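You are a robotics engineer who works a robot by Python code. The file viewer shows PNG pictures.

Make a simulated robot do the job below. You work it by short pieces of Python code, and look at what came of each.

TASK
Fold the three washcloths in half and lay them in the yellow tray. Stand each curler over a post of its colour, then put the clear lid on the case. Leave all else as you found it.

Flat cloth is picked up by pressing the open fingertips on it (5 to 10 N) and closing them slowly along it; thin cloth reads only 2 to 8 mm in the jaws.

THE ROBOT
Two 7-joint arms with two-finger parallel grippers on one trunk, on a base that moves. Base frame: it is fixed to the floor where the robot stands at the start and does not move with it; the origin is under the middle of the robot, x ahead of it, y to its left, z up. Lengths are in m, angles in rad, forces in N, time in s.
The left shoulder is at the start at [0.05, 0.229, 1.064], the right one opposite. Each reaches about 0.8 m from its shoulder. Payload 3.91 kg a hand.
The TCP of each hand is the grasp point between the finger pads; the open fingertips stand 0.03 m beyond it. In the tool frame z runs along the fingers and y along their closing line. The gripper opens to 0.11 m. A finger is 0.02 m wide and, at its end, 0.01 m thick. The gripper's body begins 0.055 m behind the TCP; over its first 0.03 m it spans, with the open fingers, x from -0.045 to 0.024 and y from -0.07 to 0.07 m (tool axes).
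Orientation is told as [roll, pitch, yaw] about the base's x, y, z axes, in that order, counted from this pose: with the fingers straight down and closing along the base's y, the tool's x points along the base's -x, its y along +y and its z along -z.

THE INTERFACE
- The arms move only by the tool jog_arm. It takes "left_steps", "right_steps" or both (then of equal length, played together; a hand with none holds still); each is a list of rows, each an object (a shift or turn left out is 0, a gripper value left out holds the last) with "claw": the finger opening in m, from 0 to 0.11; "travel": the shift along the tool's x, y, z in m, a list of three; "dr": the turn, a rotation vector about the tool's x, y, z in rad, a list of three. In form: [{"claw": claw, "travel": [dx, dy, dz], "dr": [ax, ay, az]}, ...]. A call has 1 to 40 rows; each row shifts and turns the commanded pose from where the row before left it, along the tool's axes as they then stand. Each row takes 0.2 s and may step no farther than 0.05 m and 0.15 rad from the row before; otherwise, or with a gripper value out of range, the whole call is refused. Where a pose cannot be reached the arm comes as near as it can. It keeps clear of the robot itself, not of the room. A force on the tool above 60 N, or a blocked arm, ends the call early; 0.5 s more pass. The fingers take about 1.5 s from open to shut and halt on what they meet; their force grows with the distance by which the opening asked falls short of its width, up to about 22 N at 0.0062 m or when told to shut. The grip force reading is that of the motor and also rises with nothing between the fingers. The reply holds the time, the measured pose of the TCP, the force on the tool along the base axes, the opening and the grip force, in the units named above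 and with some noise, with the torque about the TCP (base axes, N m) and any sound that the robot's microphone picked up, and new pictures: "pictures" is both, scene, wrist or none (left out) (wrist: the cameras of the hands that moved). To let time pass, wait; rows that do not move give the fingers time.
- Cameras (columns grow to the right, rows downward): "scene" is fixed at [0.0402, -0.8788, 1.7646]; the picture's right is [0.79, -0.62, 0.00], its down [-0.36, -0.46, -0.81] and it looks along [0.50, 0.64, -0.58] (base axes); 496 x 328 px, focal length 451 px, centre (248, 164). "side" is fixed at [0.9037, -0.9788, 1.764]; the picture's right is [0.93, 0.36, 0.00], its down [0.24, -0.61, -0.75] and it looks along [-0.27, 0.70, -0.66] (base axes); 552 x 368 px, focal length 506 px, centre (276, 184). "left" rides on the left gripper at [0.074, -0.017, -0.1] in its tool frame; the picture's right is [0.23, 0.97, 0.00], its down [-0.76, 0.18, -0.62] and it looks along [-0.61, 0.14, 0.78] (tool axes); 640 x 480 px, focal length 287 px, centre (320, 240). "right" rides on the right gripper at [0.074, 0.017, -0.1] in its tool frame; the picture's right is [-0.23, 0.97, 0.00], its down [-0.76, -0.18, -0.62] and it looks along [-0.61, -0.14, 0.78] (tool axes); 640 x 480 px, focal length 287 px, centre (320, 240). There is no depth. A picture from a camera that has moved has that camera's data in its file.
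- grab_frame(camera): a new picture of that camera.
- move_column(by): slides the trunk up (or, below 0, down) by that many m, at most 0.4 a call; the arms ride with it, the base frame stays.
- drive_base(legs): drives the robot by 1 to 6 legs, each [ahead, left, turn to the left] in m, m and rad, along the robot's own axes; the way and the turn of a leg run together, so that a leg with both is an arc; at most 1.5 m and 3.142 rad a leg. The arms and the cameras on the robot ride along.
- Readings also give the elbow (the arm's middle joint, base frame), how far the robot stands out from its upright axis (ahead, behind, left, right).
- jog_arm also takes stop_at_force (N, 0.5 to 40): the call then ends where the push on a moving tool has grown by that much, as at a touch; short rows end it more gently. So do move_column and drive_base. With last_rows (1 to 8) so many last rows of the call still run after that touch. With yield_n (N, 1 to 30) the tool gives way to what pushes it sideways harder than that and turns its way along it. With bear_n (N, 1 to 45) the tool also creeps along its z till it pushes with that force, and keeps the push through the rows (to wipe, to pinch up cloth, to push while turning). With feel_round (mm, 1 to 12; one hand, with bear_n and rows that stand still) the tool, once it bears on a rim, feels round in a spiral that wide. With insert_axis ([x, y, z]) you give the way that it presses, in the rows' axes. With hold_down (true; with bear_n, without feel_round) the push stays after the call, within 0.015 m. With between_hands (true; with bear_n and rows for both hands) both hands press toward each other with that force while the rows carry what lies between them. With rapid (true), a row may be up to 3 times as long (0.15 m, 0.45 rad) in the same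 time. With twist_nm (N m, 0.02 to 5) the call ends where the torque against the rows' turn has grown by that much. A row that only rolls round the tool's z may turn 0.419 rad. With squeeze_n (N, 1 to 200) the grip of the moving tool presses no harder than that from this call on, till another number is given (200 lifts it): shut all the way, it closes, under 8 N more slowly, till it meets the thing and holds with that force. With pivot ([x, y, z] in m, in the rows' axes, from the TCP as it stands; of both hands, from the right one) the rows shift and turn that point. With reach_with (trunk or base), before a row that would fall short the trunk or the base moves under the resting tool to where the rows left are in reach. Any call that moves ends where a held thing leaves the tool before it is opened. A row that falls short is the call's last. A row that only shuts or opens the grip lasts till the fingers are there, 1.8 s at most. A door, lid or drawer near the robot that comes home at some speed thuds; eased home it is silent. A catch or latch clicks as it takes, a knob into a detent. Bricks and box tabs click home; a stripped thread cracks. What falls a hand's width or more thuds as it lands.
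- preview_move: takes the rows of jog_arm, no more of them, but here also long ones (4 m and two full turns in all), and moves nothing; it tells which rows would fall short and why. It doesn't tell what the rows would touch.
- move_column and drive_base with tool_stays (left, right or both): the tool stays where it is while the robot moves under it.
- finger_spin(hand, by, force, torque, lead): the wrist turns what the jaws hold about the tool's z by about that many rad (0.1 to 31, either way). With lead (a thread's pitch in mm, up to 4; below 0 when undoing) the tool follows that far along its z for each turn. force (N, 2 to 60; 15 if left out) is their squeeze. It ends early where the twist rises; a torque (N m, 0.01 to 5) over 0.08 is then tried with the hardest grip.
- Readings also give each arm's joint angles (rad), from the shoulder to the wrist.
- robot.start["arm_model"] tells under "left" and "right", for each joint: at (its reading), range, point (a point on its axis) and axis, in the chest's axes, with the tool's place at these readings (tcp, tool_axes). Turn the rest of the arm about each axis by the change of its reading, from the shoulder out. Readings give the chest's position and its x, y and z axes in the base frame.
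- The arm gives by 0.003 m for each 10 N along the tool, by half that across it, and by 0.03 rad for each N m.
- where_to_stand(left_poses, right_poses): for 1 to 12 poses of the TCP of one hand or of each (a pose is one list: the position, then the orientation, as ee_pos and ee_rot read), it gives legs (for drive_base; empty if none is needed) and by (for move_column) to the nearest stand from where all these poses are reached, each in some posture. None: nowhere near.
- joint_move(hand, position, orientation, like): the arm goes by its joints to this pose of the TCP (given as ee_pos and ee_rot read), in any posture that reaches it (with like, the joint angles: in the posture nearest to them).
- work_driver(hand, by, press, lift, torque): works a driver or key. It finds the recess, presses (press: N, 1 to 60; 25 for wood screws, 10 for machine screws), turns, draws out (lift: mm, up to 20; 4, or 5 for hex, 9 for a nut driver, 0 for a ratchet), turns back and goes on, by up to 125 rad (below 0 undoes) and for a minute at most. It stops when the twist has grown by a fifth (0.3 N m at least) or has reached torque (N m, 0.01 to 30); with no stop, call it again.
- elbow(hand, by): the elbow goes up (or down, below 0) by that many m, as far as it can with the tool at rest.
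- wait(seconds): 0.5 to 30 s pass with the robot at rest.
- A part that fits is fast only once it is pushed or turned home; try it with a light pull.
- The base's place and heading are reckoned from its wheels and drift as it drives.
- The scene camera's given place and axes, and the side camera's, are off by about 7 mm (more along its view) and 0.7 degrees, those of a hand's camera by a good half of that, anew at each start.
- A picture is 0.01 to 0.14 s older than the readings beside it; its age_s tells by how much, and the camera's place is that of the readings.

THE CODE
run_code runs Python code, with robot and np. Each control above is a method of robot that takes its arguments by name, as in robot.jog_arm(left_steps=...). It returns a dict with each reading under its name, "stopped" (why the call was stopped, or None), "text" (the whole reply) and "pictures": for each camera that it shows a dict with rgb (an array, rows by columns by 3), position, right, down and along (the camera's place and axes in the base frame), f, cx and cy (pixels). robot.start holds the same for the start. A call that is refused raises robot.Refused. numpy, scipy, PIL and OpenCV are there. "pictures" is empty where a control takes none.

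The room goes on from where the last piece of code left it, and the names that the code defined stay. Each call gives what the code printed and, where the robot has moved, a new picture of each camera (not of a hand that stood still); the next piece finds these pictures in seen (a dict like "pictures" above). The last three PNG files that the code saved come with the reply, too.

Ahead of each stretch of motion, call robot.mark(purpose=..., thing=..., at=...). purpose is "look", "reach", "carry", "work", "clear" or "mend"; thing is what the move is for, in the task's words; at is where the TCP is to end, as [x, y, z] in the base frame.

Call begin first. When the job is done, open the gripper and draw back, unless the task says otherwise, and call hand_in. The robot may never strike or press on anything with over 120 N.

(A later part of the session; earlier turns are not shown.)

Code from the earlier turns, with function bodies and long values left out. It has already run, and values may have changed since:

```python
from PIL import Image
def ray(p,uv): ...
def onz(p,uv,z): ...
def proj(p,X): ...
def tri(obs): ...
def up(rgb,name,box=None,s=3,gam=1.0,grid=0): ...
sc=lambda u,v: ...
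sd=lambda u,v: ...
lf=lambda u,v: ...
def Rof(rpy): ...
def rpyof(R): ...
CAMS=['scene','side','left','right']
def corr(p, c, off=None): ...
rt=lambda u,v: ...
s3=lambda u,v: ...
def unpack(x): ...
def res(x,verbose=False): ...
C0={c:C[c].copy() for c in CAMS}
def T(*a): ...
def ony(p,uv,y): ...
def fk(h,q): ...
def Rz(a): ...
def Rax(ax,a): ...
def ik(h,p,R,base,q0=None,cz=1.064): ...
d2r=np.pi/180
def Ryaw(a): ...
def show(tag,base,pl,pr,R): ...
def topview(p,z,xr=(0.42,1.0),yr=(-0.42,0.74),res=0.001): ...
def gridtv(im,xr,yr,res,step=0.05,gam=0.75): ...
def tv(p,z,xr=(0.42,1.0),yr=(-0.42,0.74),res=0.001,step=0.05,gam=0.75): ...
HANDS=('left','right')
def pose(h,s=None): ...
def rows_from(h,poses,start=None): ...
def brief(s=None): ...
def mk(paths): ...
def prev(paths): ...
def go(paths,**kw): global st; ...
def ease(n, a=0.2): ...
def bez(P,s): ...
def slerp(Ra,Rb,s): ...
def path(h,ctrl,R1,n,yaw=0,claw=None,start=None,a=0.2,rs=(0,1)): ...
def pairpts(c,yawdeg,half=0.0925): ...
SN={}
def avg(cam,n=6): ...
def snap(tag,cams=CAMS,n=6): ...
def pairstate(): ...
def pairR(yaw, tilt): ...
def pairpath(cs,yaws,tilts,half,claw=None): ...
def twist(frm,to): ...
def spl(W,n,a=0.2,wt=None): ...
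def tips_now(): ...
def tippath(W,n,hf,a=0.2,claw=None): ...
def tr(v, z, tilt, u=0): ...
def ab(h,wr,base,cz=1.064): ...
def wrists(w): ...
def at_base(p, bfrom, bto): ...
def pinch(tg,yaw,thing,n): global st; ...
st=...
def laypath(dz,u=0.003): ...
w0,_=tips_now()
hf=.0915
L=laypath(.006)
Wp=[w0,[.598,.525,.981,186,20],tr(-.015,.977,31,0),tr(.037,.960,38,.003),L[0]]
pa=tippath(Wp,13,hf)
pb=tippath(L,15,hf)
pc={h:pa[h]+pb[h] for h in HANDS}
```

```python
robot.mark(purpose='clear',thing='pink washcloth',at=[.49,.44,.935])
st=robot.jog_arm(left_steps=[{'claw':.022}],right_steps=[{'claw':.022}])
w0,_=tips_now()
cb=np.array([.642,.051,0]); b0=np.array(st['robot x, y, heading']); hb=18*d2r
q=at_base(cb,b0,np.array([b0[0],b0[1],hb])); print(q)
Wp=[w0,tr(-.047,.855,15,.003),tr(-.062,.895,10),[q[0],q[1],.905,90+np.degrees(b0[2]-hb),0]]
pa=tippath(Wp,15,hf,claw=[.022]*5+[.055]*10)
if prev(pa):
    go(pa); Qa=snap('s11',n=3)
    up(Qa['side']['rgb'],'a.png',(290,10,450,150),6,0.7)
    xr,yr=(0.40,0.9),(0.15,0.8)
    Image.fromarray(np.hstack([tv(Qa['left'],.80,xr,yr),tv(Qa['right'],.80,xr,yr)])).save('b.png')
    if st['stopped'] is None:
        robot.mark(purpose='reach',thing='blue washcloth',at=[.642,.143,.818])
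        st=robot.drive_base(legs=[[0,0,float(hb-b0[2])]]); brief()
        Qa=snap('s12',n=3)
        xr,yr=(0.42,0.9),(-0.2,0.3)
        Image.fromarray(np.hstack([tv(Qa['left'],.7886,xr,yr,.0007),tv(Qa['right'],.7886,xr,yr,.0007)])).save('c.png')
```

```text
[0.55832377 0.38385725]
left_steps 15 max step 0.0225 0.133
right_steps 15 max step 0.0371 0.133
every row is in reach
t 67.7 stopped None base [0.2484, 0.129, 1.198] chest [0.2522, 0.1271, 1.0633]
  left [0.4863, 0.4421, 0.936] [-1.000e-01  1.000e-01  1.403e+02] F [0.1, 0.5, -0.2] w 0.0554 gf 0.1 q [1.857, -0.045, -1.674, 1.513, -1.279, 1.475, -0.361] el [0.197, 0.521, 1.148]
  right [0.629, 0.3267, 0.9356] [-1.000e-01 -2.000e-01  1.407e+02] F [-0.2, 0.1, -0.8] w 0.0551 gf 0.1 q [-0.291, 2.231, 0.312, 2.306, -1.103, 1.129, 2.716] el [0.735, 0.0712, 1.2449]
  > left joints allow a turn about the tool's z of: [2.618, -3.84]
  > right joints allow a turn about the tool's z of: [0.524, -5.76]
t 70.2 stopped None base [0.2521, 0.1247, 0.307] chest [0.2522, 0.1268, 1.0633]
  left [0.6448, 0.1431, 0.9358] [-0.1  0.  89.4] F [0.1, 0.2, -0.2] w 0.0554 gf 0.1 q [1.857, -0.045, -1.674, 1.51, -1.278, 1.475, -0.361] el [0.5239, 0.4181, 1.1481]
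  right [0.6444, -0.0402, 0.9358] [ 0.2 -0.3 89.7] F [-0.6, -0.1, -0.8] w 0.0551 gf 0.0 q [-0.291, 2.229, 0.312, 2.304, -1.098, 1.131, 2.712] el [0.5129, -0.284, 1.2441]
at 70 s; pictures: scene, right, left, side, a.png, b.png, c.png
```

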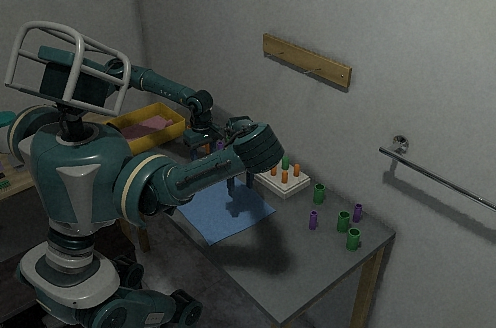

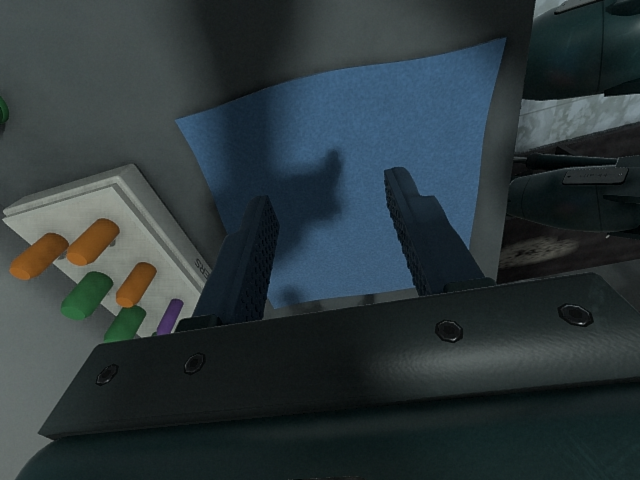

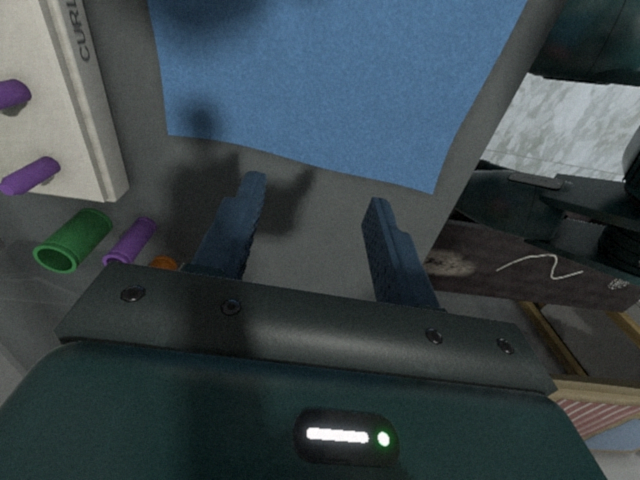

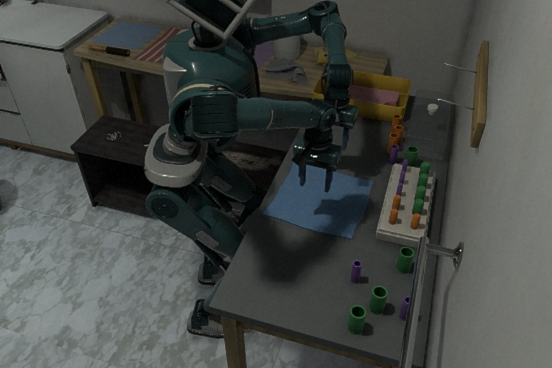

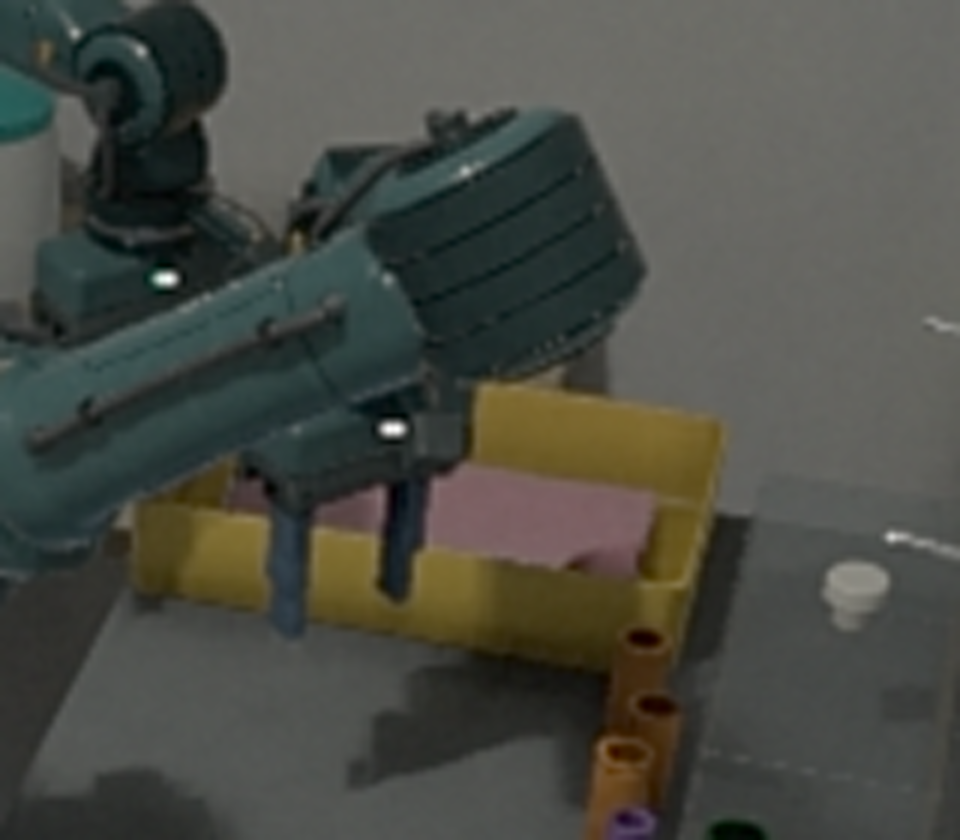

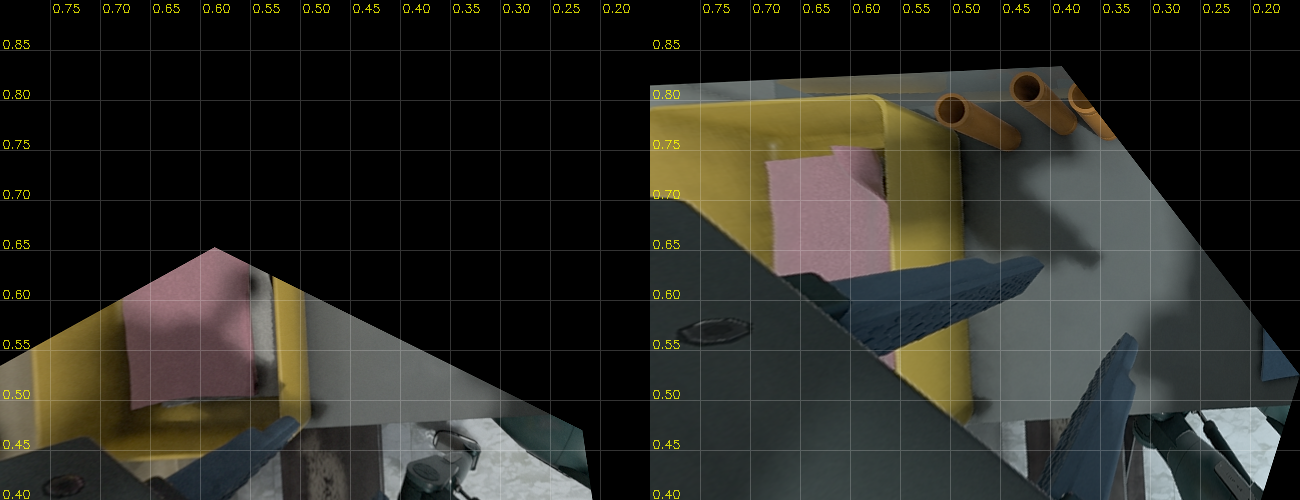

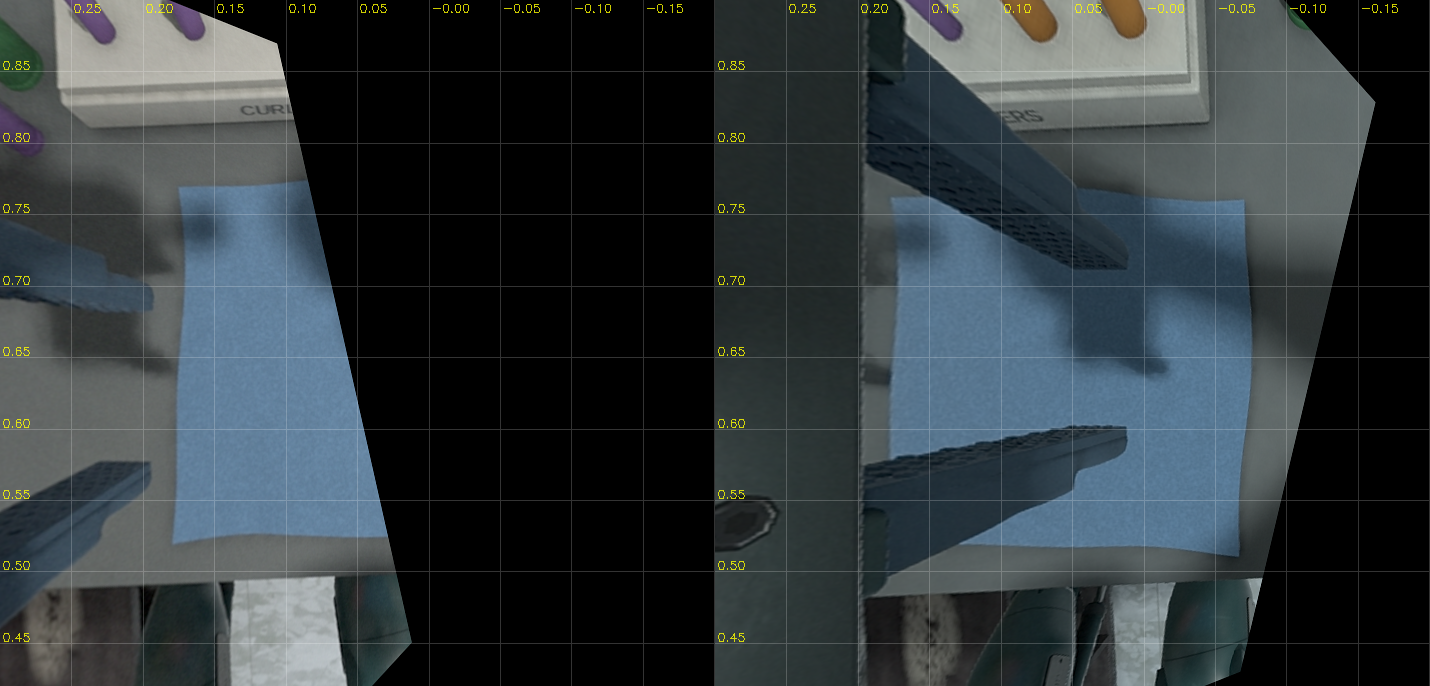

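```python
Qs={c:corr(SN['s11'][c],C0[c]) for c in CAMS}
up(Qs['right']['rgb'],'a.png',(0,60,320,380),4,0.6)
Qb=snap('s12b',['scene','side'],n=10)
up(Qb['side']['rgb'],'b.png',(335,60,425,130),12,0.6)
up(Qb['scene']['rgb'],'c.png',(100,90,200,165),12,0.6)
```

```text
at 70 s; pictures: a.png, b.png, c.png
```

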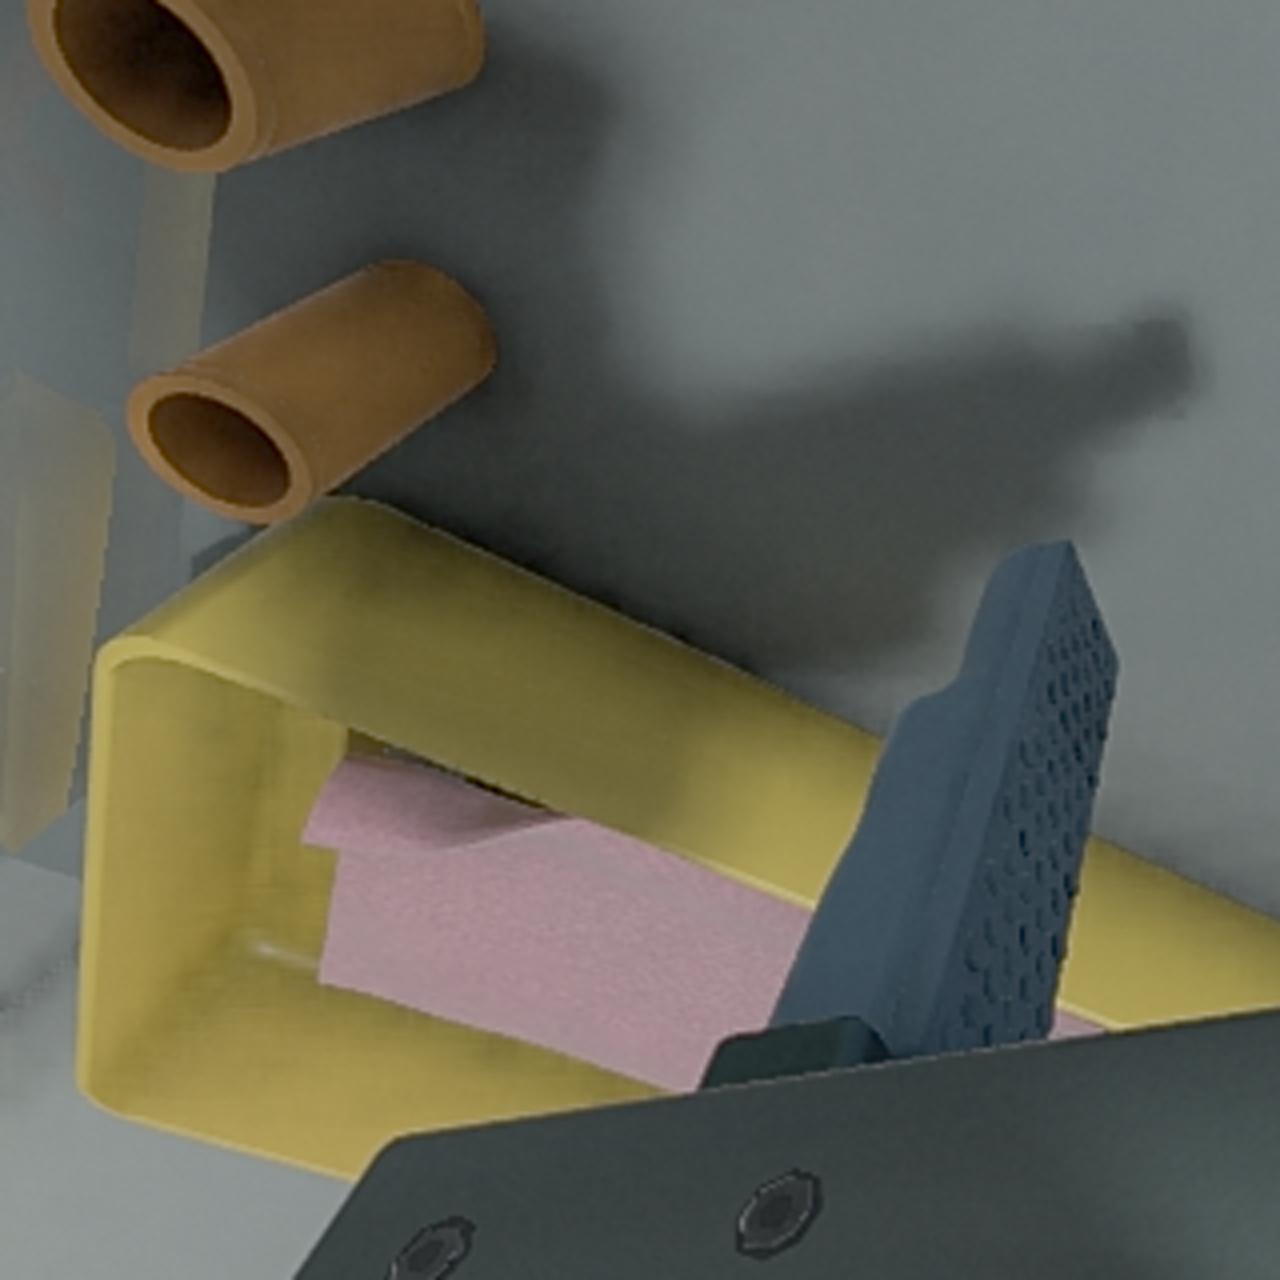

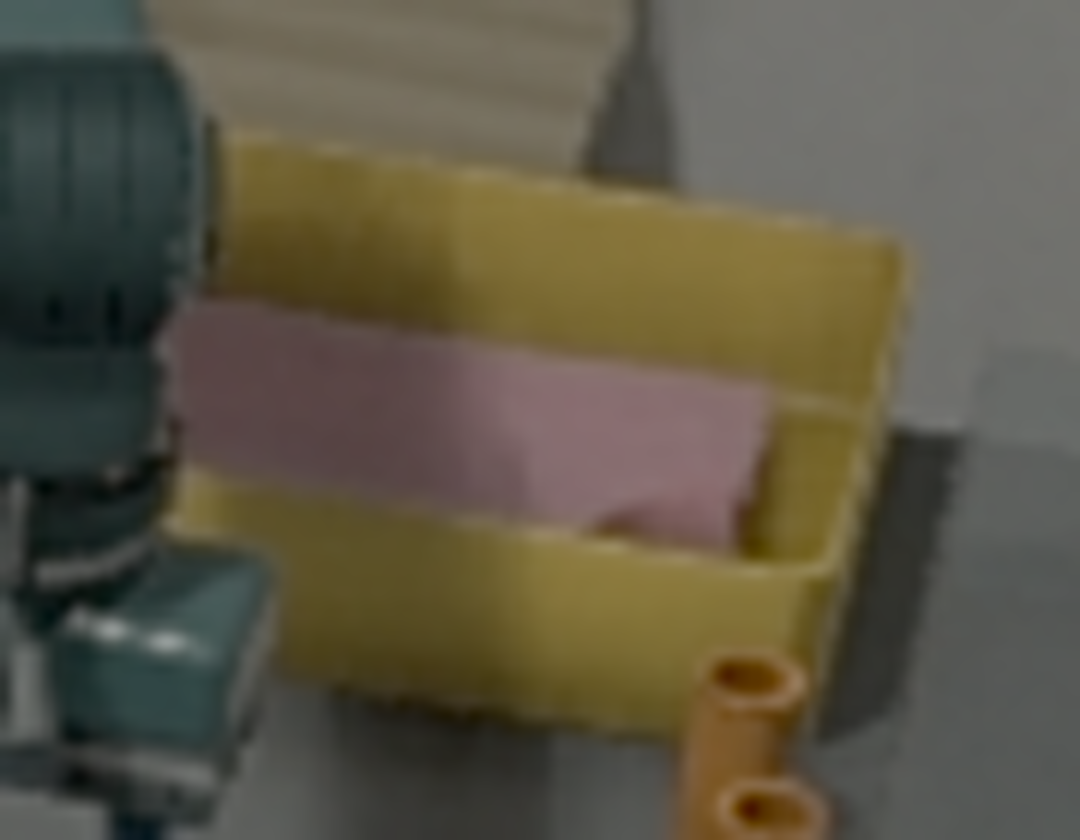

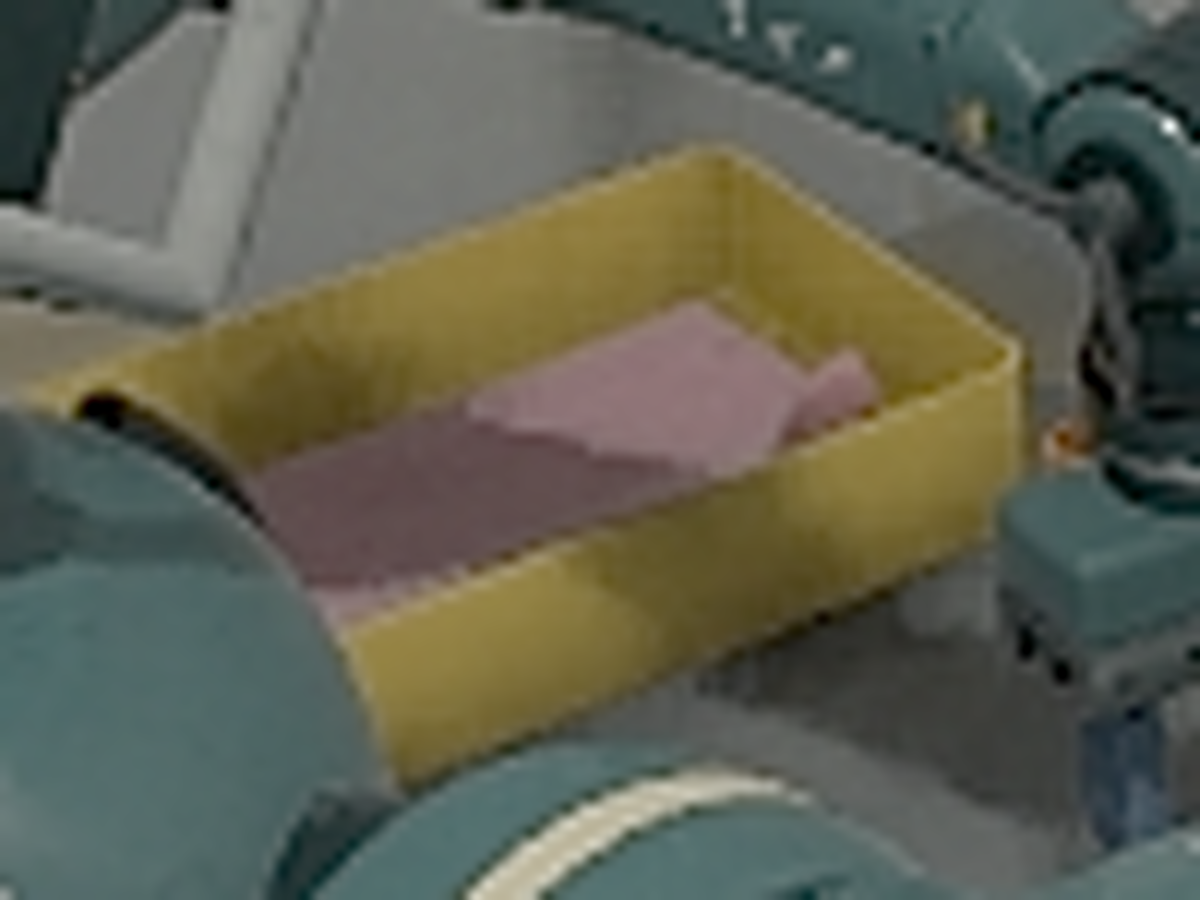

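```python
print('tip',tri([(Qs['right'],np.array([303/4,60+840/4])),(Qb['scene'],np.array([100+850/12,90+345/12]))]))
print('tip side proj',(proj(Qb['side'],tri([(Qs['right'],np.array([303/4,60+840/4])),(Qb['scene'],np.array([100+850/12,90+345/12]))])[0])-[335,60])*12)
print('tab near',tri([(Qs['right'],np.array([347/4,60+757/4])),(Qb['scene'],np.array([100+880/12,90+388/12]))]))
print('corner',tri([(Qs['right'],np.array([319/4,60+982/4])),(Qb['scene'],np.array([100+702/12,90+298/12])),(Qb['side'],np.array([335+775/12,60+388/12]))]))
up(Qs['left']['rgb'],'a.png',(0,0,320,240),4,0.6)
```

```text
tip (array([0.73709851, 0.54377665, 0.85023594]), [array([-0.7,  1.1]), array([0.1, 0.3])])
tip side proj [690.42219016 471.42438729]
tab near (array([0.73639552, 0.52253207, 0.84324285]), [array([-0.7,  2.4]), array([0.3, 0.4])])
corner (array([0.7408869 , 0.66816999, 0.80945453]), [array([-5.1, -1.3]), array([-0.5,  0.4]), array([-0.7, -0.2])])
at 70 s; pictures: a.png
```

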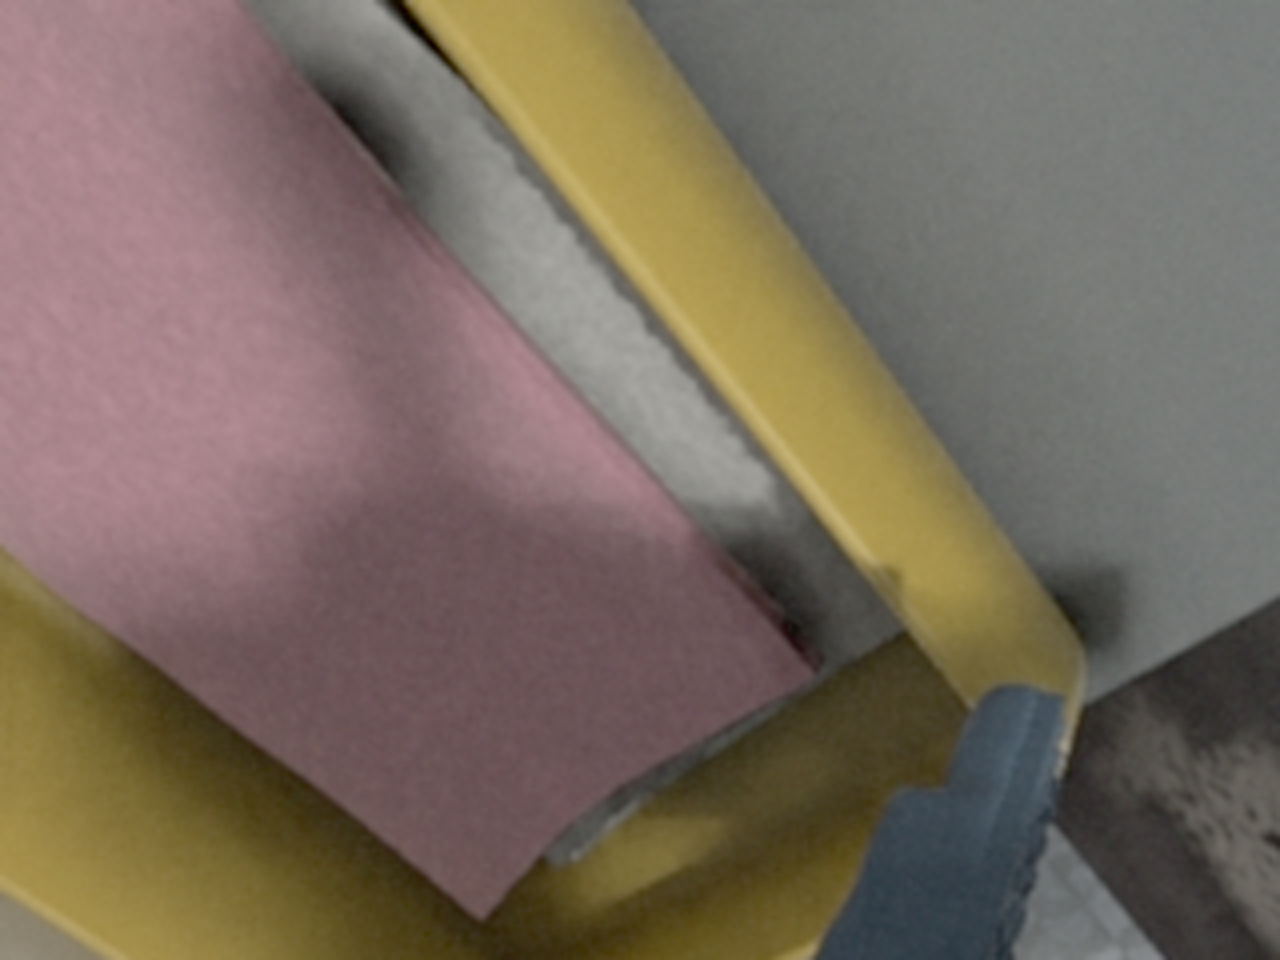

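```python
for uv in [(745,495),(735,510),(640,508)]:
    print(tri([(Qs['right'],np.array([303/4,60+840/4])),(Qb['scene'],np.array([100+850/12,90+345/12])),(Qb['side'],np.array([335+uv[0]/12,60+uv[1]/12]))]))
pinch({'left':np.array([.647,.144,.825]),'right':np.array([.638,-.040,.825])},88.5,'blue washcloth',8)
```

```text
(array([0.74831507, 0.57236264, 0.83065425]), [array([-5.8, -1.7]), array([-0.5,  0.7]), array([-0.5, -0.6])])
(array([0.74721656, 0.56903176, 0.83092528]), [array([-4.1, -3. ]), array([-0.3,  1.1]), array([-0.1, -1.5])])
(array([0.7297929 , 0.52343531, 0.85823366]), [array([ 7.4, -2. ]), array([0.9, 1.2]), array([ 1.2, -2.5])])
left_steps 8 max step 0.0237 0.002
right_steps 8 max step 0.0237 0.003
every row is in reach
t 72.0 stopped None base [0.2521, 0.1247, 0.307] chest [0.2523, 0.127, 1.0633]
  left [0.6465, 0.144, 0.8247] [ 0.  -0.1 88.4] F [-0.1, -0.1, 0.1] w 0.0554 gf 0.1 q [1.677, -0.077, -1.836, 1.51, -1.445, 1.309, -0.351] el [0.5349, 0.4117, 1.0911]
  right [0.6384, -0.0393, 0.8247] [ 0.2  0.2 88.6] F [-0.1, 0.0, -0.7] w 0.0551 gf 0.1 q [-0.646, 2.318, 0.236, 2.334, -1.452, 0.799, 2.957] el [0.5751, -0.2463, 1.2232]
  > left joints allow a turn about the tool's z of: [2.618, -3.665]
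  > right joints allow a turn about the tool's z of: [0.0, -5.934]
t 73.6 stopped None base [0.2521, 0.1247, 0.307] chest [0.2516, 0.127, 1.0636]
  left [0.6464, 0.144, 0.8164] [-0.2 -0.1 88.4] F [-0.7, 1.2, 7.2] w 0.0554 gf 0.1 q [1.662, -0.079, -1.848, 1.506, -1.461, 1.295, -0.347] el [0.5361, 0.4121, 1.086]
  right [0.6383, -0.0389, 0.8164] [ 0.   0.2 88.6] F [-0.2, -1.1, 7.9] w 0.0551 gf 0.1 q [-0.681, 2.327, 0.236, 2.328, -1.487, 0.777, 2.981] el [0.5812, -0.2419, 1.2192]
  > left joints allow a turn about the tool's z of: [2.618, -3.665]
  > right joints allow a turn about the tool's z of: [0.0, -5.934]
t 75.2 stopped stopped in row 3 (right hand): the held thing left the tool; the commanded pose is now the measured one base [0.2521, 0.1247, 0.307] chest [0.252, 0.1271, 1.0632]
  left [0.6474, 0.1433, 0.8172] [-0.5  0.2 88.6] F [-0.2, 0.7, 1.9] w 0.0383 gf 1.2 q [1.663, -0.077, -1.847, 1.51, -1.464, 1.29, -0.346] el [0.5361, 0.4121, 1.086]
  right [0.6379, -0.0387, 0.8174] [-0.2  0.1 88.8] F [-0.4, -0.2, 1.6] w 0.038 gf 0.8 q [-0.674, 2.327, 0.234, 2.334, -1.491, 0.778, 2.985] el [0.5799, -0.2431, 1.22]
  > left joints allow a turn about the tool's z of: [2.618, -3.316]
  > right joints allow a turn about the tool's z of: [0.0, -5.934]
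  > stopped in row 3 (right hand): the held thing left the tool; the commanded pose is now the measured one
t 78.1 stopped stopped in row 4 (right hand): the held thing left the tool; the commanded pose is now the measured one base [0.2521, 0.1247, 0.307] chest [0.252, 0.1271, 1.0633]
  left [0.6472, 0.143, 0.8175] [-0.3  0.  88.6] F [0.5, 0.3, 1.3] w 0.0162 gf 1.1 q [1.663, -0.08, -1.845, 1.506, -1.461, 1.295, -0.346] el [0.5361, 0.4112, 1.0859]
  right [0.6382, -0.0387, 0.8175] [-0.4  0.2 88.8] F [-0.6, 0.3, 1.0] w 0.0168 gf 1.0 q [-0.674, 2.328, 0.234, 2.335, -1.496, 0.778, 2.988] el [0.5798, -0.2421, 1.2199]
  > left joints allow a turn about the tool's z of: [2.618, -3.316]
  > right joints allow a turn about the tool's z of: [0.0, -5.934]
  > stopped in row 4 (right hand): the held thing left the tool; the commanded pose is now the measured one
t 89.2 stopped None base [0.2521, 0.1247, 0.307] chest [0.2516, 0.1272, 1.0634]
  left [0.6469, 0.1429, 0.8167] [-0.5  0.  88.6] F [0.4, 0.5, 4.7] w 0.0063 gf 4.9 q [1.662, -0.08, -1.847, 1.506, -1.466, 1.292, -0.342] el [0.5361, 0.4112, 1.0859]
  right [0.6381, -0.0389, 0.8166] [-0.4  0.2 88.9] F [-2.0, 0.7, 4.9] w 0.0066 gf 4.6 q [-0.677, 2.328, 0.234, 2.334, -1.499, 0.775, 2.99] el [0.5798, -0.2421, 1.2199]
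  > left joints allow a turn about the tool's z of: [2.618, -3.316]
  > right joints allow a turn about the tool's z of: [0.0, -5.934]
at 89 s; pictures: scene, right, left, side
```

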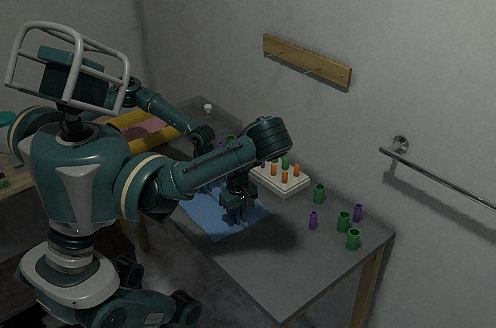

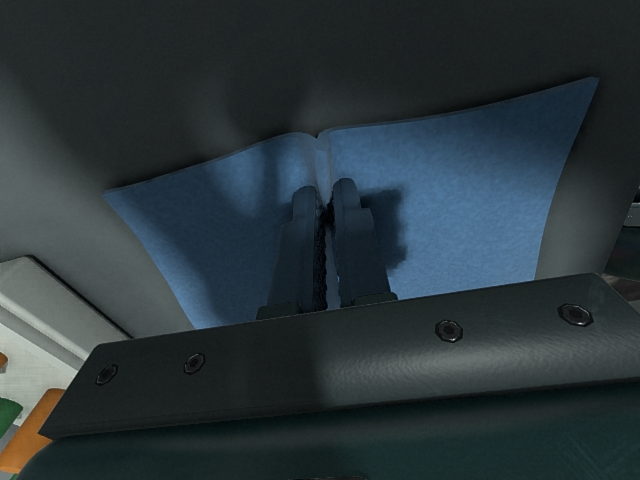

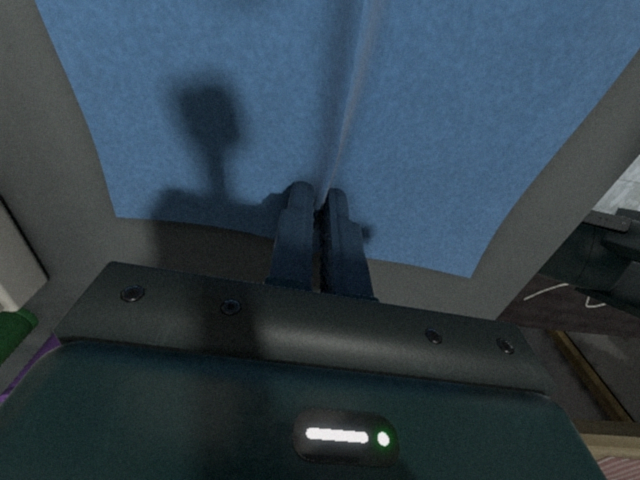

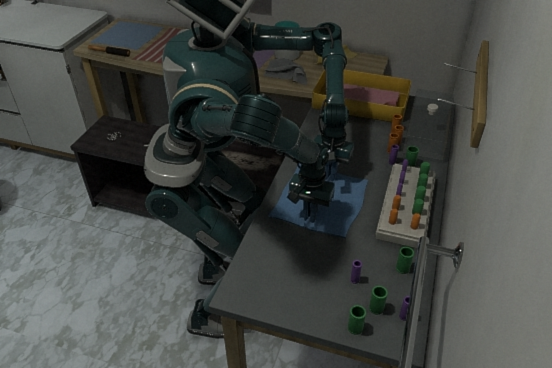

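```python
st=robot.jog_arm(left_steps=[{'claw':0.0}],right_steps=[{'claw':0.0}]); brief()
```

```text
t 89.5 stopped None base [0.2521, 0.1247, 0.307] chest [0.2516, 0.1272, 1.0634]
  left [0.6469, 0.1429, 0.8167] [-0.5  0.  88.6] F [0.2, 0.5, 4.7] w 0.0063 gf 4.9 q [1.662, -0.08, -1.847, 1.506, -1.466, 1.292, -0.342] el [0.5361, 0.4112, 1.0859]
  right [0.6381, -0.0389, 0.8166] [-0.4  0.2 88.9] F [-2.0, 0.6, 4.8] w 0.0066 gf 4.7 q [-0.677, 2.328, 0.234, 2.334, -1.499, 0.775, 2.99] el [0.5798, -0.2421, 1.2199]
  > left joints allow a turn about the tool's z of: [2.618, -3.316]
  > right joints allow a turn about the tool's z of: [0.0, -5.934]
at 90 s; pictures: scene, side
```

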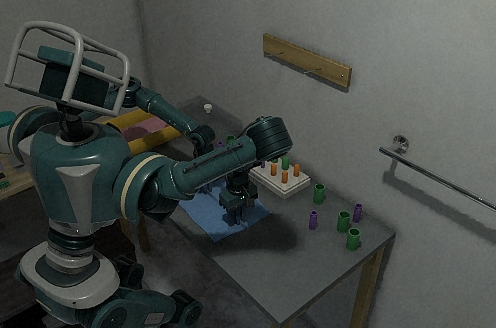

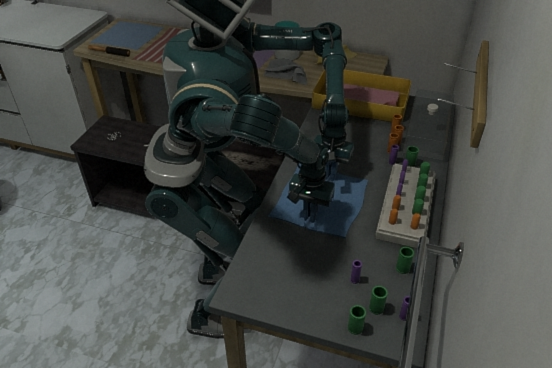

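```python
robot.mark(purpose='mend',thing='blue washcloth',at=[.647,.143,.817])
st=robot.jog_arm(left_steps=[{'claw':0.012}],right_steps=[{'claw':0.012}]); brief()
st=robot.jog_arm(left_steps=[{'claw':0.0}],right_steps=[{'claw':0.0}]); brief()
```

```text
t 91.0 stopped None base [0.2521, 0.1247, 0.307] chest [0.2521, 0.127, 1.0634]
  left [0.6467, 0.1431, 0.818] [-0.4  0.  88.6] F [0.0, 0.0, 0.2] w 0.0119 gf 0.1 q [1.665, -0.079, -1.845, 1.51, -1.463, 1.295, -0.342] el [0.5361, 0.4121, 1.0871]
  right [0.6375, -0.0385, 0.8175] [-0.4  0.2 88.8] F [-0.4, 0.1, 0.7] w 0.0116 gf 0.1 q [-0.674, 2.33, 0.234, 2.339, -1.499, 0.777, 2.993] el [0.58, -0.2419, 1.2209]
  > left joints allow a turn about the tool's z of: [2.618, -3.316]
  > right joints allow a turn about the tool's z of: [0.0, -5.934]
t 92.0 stopped None base [0.2521, 0.1247, 0.307] chest [0.2522, 0.127, 1.0634]
  left [0.6467, 0.143, 0.8177] [-0.5  0.  88.6] F [-0.1, -0.1, 0.2] w 0.0046 gf 22.4 q [1.665, -0.079, -1.845, 1.511, -1.464, 1.293, -0.34] el [0.5361, 0.4121, 1.0871]
  right [0.6373, -0.0384, 0.8178] [-0.4  0.3 88.8] F [-0.2, 0.2, -0.2] w 0.0043 gf 22.6 q [-0.672, 2.33, 0.234, 2.34, -1.499, 0.778, 2.995] el [0.579, -0.2422, 1.2209]
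  > left joints allow a turn about the tool's z of: [2.618, -3.316]
  > right joints allow a turn about the tool's z of: [0.0, -5.934]
at 92 s; pictures: scene, side
```

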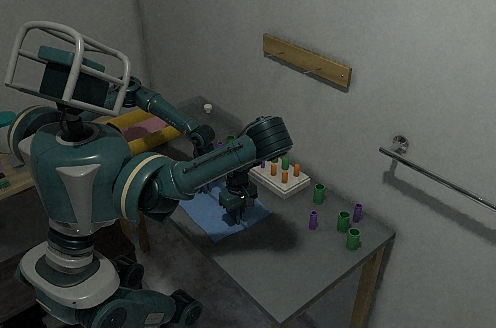

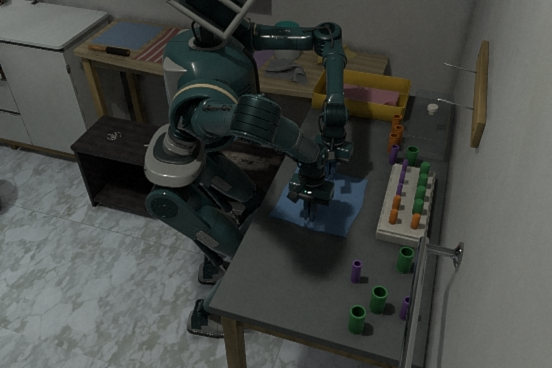

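```python
robot.mark(purpose='work',thing='blue washcloth',at=[.64,.16,1.005])
w0,hf=tips_now();print(w0,hf)
Wp=[w0,[w0[0],w0[1],.84,w0[3]+1,0],[w0[0]+.004,w0[1]+.003,.91,w0[3]+7,1],[w0[0]+.03,w0[1]+.02,.978,110,8]]
pa=tippath(Wp,14,hf-.0003,a=.3)
if prev(pa):
    go(pa)
    if min(st[h+'_gripper_width'] for h in HANDS)>.003 and st['stopped'] is None:
        robot.mark(purpose='carry',thing='blue washcloth',at=[.53,.54,.85])
        b0=np.array(st['robot x, y, heading'])
        st=robot.drive_base(legs=[[0,0,float(1.193-b0[2])]]); brief()
        Qa=snap('s13',n=3); print(tips_now())
        xr,yr=(0.40,0.9),(0.15,0.8)
        Image.fromarray(np.hstack([tv(Qa['left'],.848,xr,yr),tv(Qa['right'],.848,xr,yr)])).save('b.png')
        up(Qa['right']['rgb'],'a.png',(0,0,400,330),3,0.6)
```

```text
[np.float64(0.6422699133545823), np.float64(0.05229330576819697), np.float64(0.7877512149917988), np.float64(87.03363267739503), np.float64(0.5154743894807761)] 0.09082170720703282
left_steps 14 max step 0.0188 0.075
right_steps 14 max step 0.0202 0.075
every row is in reach
t 95.2 stopped None base [0.2521, 0.1247, 0.307] chest [0.2522, 0.127, 1.0634]
  left [0.6388, 0.1563, 1.0044] [-7.700e+00  1.000e-01  1.097e+02] F [0.5, -0.6, -0.3] w 0.0043 gf 22.0 q [2.016, 0.003, -1.611, 1.58, -1.262, 1.532, 0.03] el [0.503, 0.4271, 1.1961]
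  right [0.7009, -0.0144, 1.0042] [ -8.2  -0.2 110. ] F [-0.8, 0.7, -1.3] w 0.0043 gf 22.3 q [-0.302, 2.288, 0.48, 2.107, -1.028, 1.196, 2.293] el [0.5139, -0.2688, 1.2588]
  > left joints allow a turn about the tool's z of: [2.967, -3.491]
  > right joints allow a turn about the tool's z of: [0.873, -5.411]
t 97.7 stopped None base [0.2515, 0.1272, 1.19] chest [0.2521, 0.1272, 1.0634]
  left [0.4747, 0.4449, 1.0045] [ -7.7   0.2 160.8] F [0.3, 0.1, -0.4] w 0.0043 gf 21.4 q [2.016, 0.003, -1.613, 1.58, -1.26, 1.532, 0.035] el [0.1792, 0.511, 1.1962]
  right [0.6457, 0.3848, 1.0041] [-8.200e+00 -1.000e-01  1.606e+02] F [-0.8, -0.3, -1.4] w 0.0043 gf 22.0 q [-0.302, 2.29, 0.48, 2.108, -1.03, 1.194, 2.297] el [0.7238, 0.0788, 1.26]
([np.float64(0.5616041608626059), np.float64(0.418605022445844), np.float64(0.9745690710084072), np.float64(160.63536354056242), np.float64(7.678022285772877)], np.float64(0.09062721721425636))
at 98 s; pictures: scene, right, left, side, b.png, a.png
```

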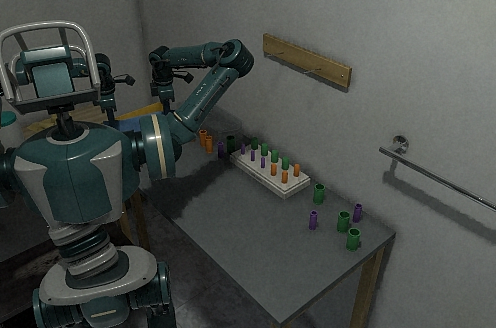

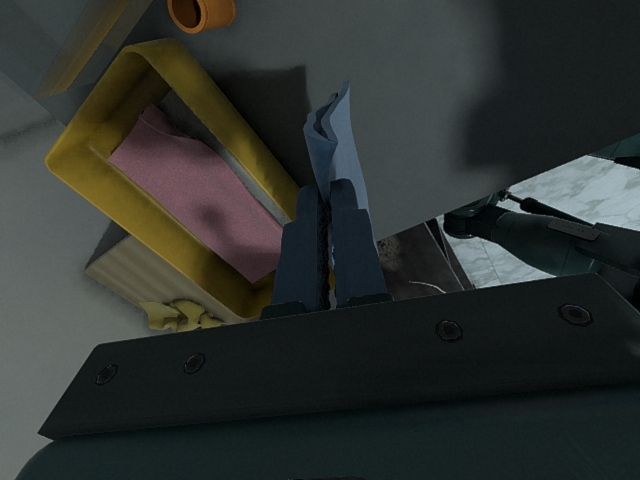

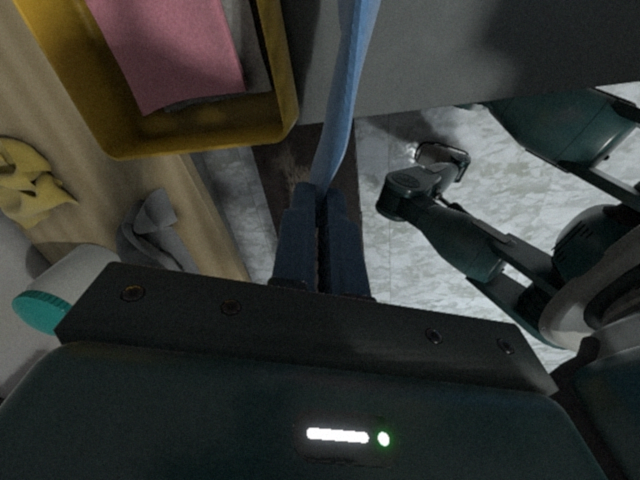

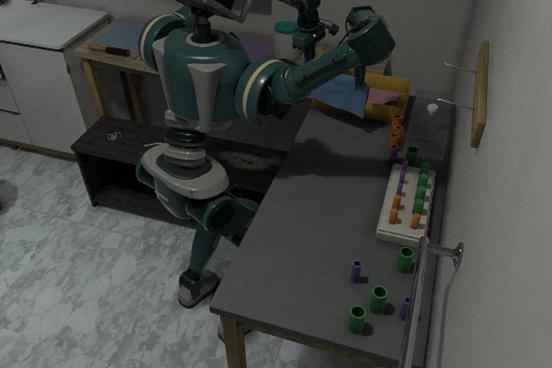

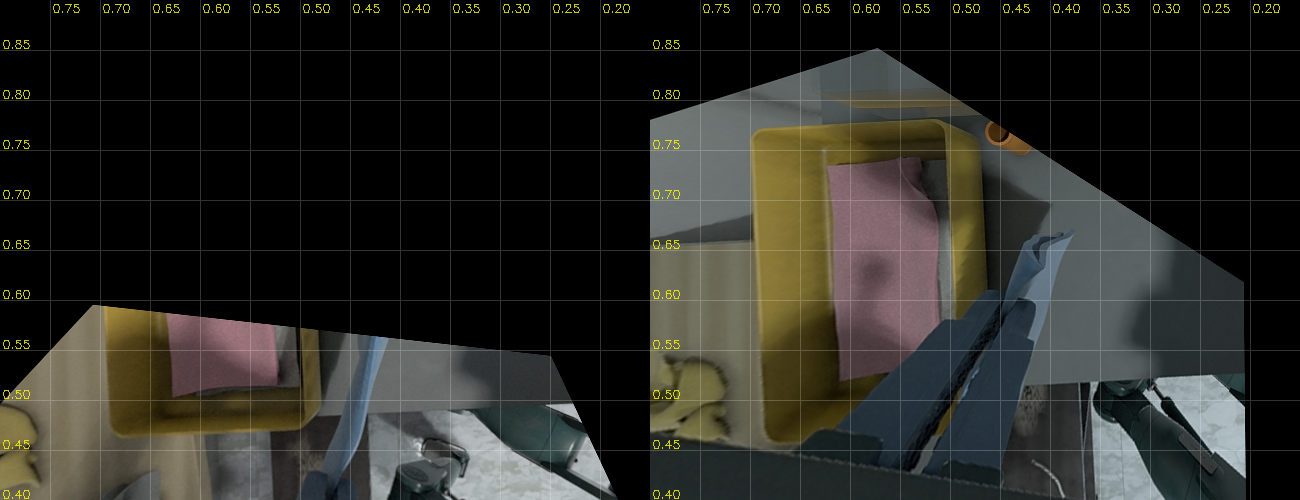

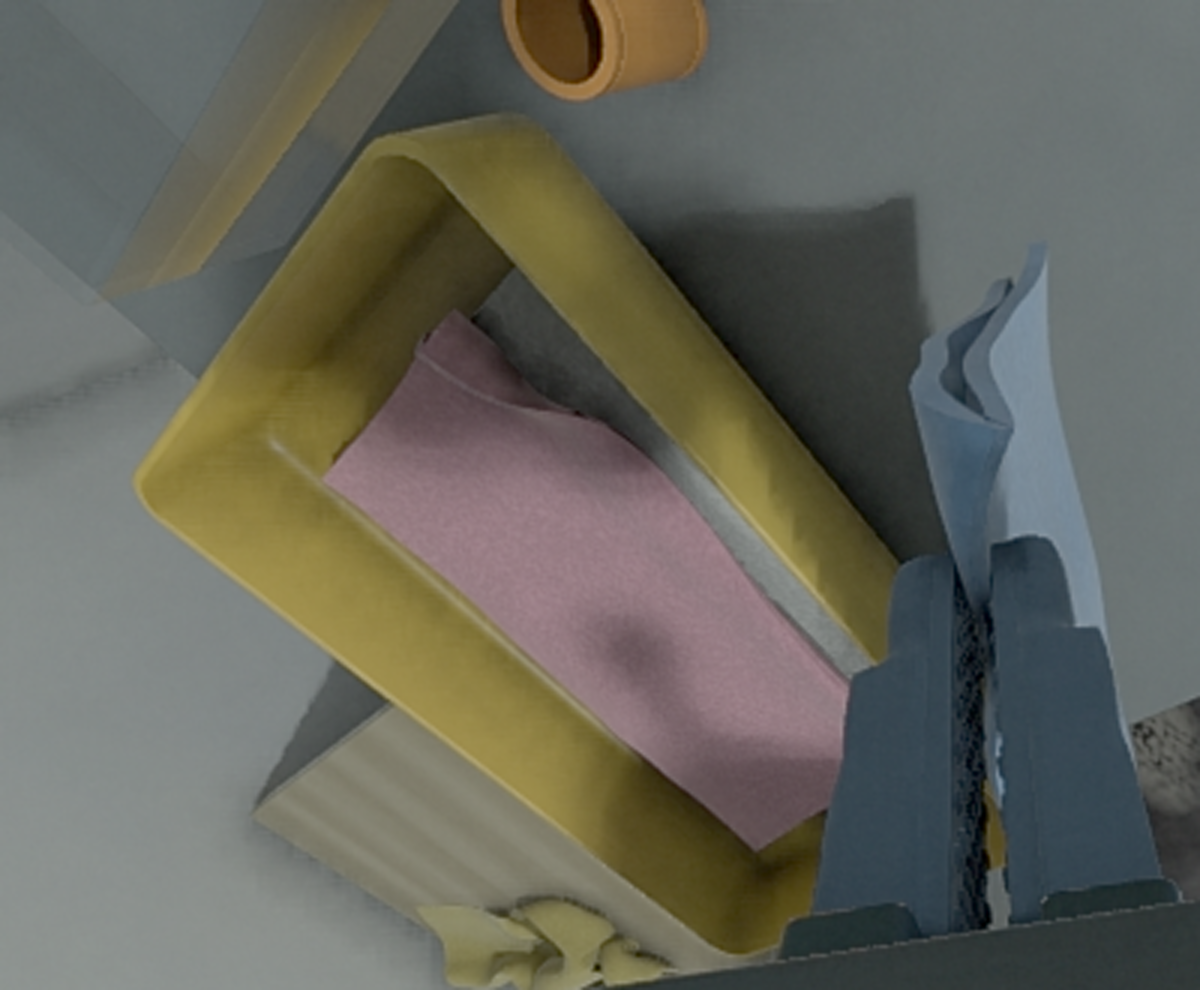

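```python
w0,_=tips_now(); hf=.0905
u=.005
L=[tr(.056,.938,38,u),tr(.053,.923,38,u),tr(.041,.908,37,u),tr(.021,.886,34,u),tr(.002,.857,30,u),tr(-.012,.833,25,u),tr(-.028,.822,22,u),tr(-.050,.820,20,u)]
Wp=[w0,[.594,.505,.982,172,19],tr(-.025,.980,31,0),tr(.033,.966,38,u),L[0]]
pa=tippath(Wp,14,hf); pb=tippath(L,16,hf)
pc={h:pa[h]+pb[h] for h in HANDS}
if prev(pc):
    go(pc); Qa=snap('s14',n=3); print(tips_now())
    up(Qa['side']['rgb'],'a.png',(290,10,450,150),6,0.7)
    up(Qa['right']['rgb'],'b.png',(0,0,640,340),2,0.6)
```

```text
left_steps 30 max step 0.0221 0.099
right_steps 30 max step 0.0276 0.099
every row is in reach
t 105.0 stopped None base [0.2515, 0.1272, 1.19] chest [0.2522, 0.1269, 1.0632]
  left [0.5372, 0.5352, 0.8483] [-2.050e+01  1.000e-01 -1.768e+02] F [2.7, 0.8, 0.2] w 0.0043 gf 21.8 q [1.754, -0.248, -1.939, 1.185, -1.595, 1.356, 0.304] el [0.2532, 0.495, 1.1099]
  right [0.7178, 0.5445, 0.8484] [-2.040e+01 -1.000e-01 -1.767e+02] F [-3.0, 0.1, -0.4] w 0.0043 gf 22.0 q [-1.019, 2.438, 0.581, 1.578, -1.131, 0.66, 1.688] el [0.7419, 0.219, 1.1771]
  > left joints allow a turn about the tool's z of: [3.142, -2.618]
  > right joints allow a turn about the tool's z of: [1.396, -4.712]
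([np.float64(0.6269439626708544), np.float64(0.5503473735345658), np.float64(0.8202520290525385), np.float64(182.94784332294014), np.float64(20.51194247423314)], np.float64(0.09041966047270915))
at 105 s; pictures: scene, right, left, side, a.png, b.png
```

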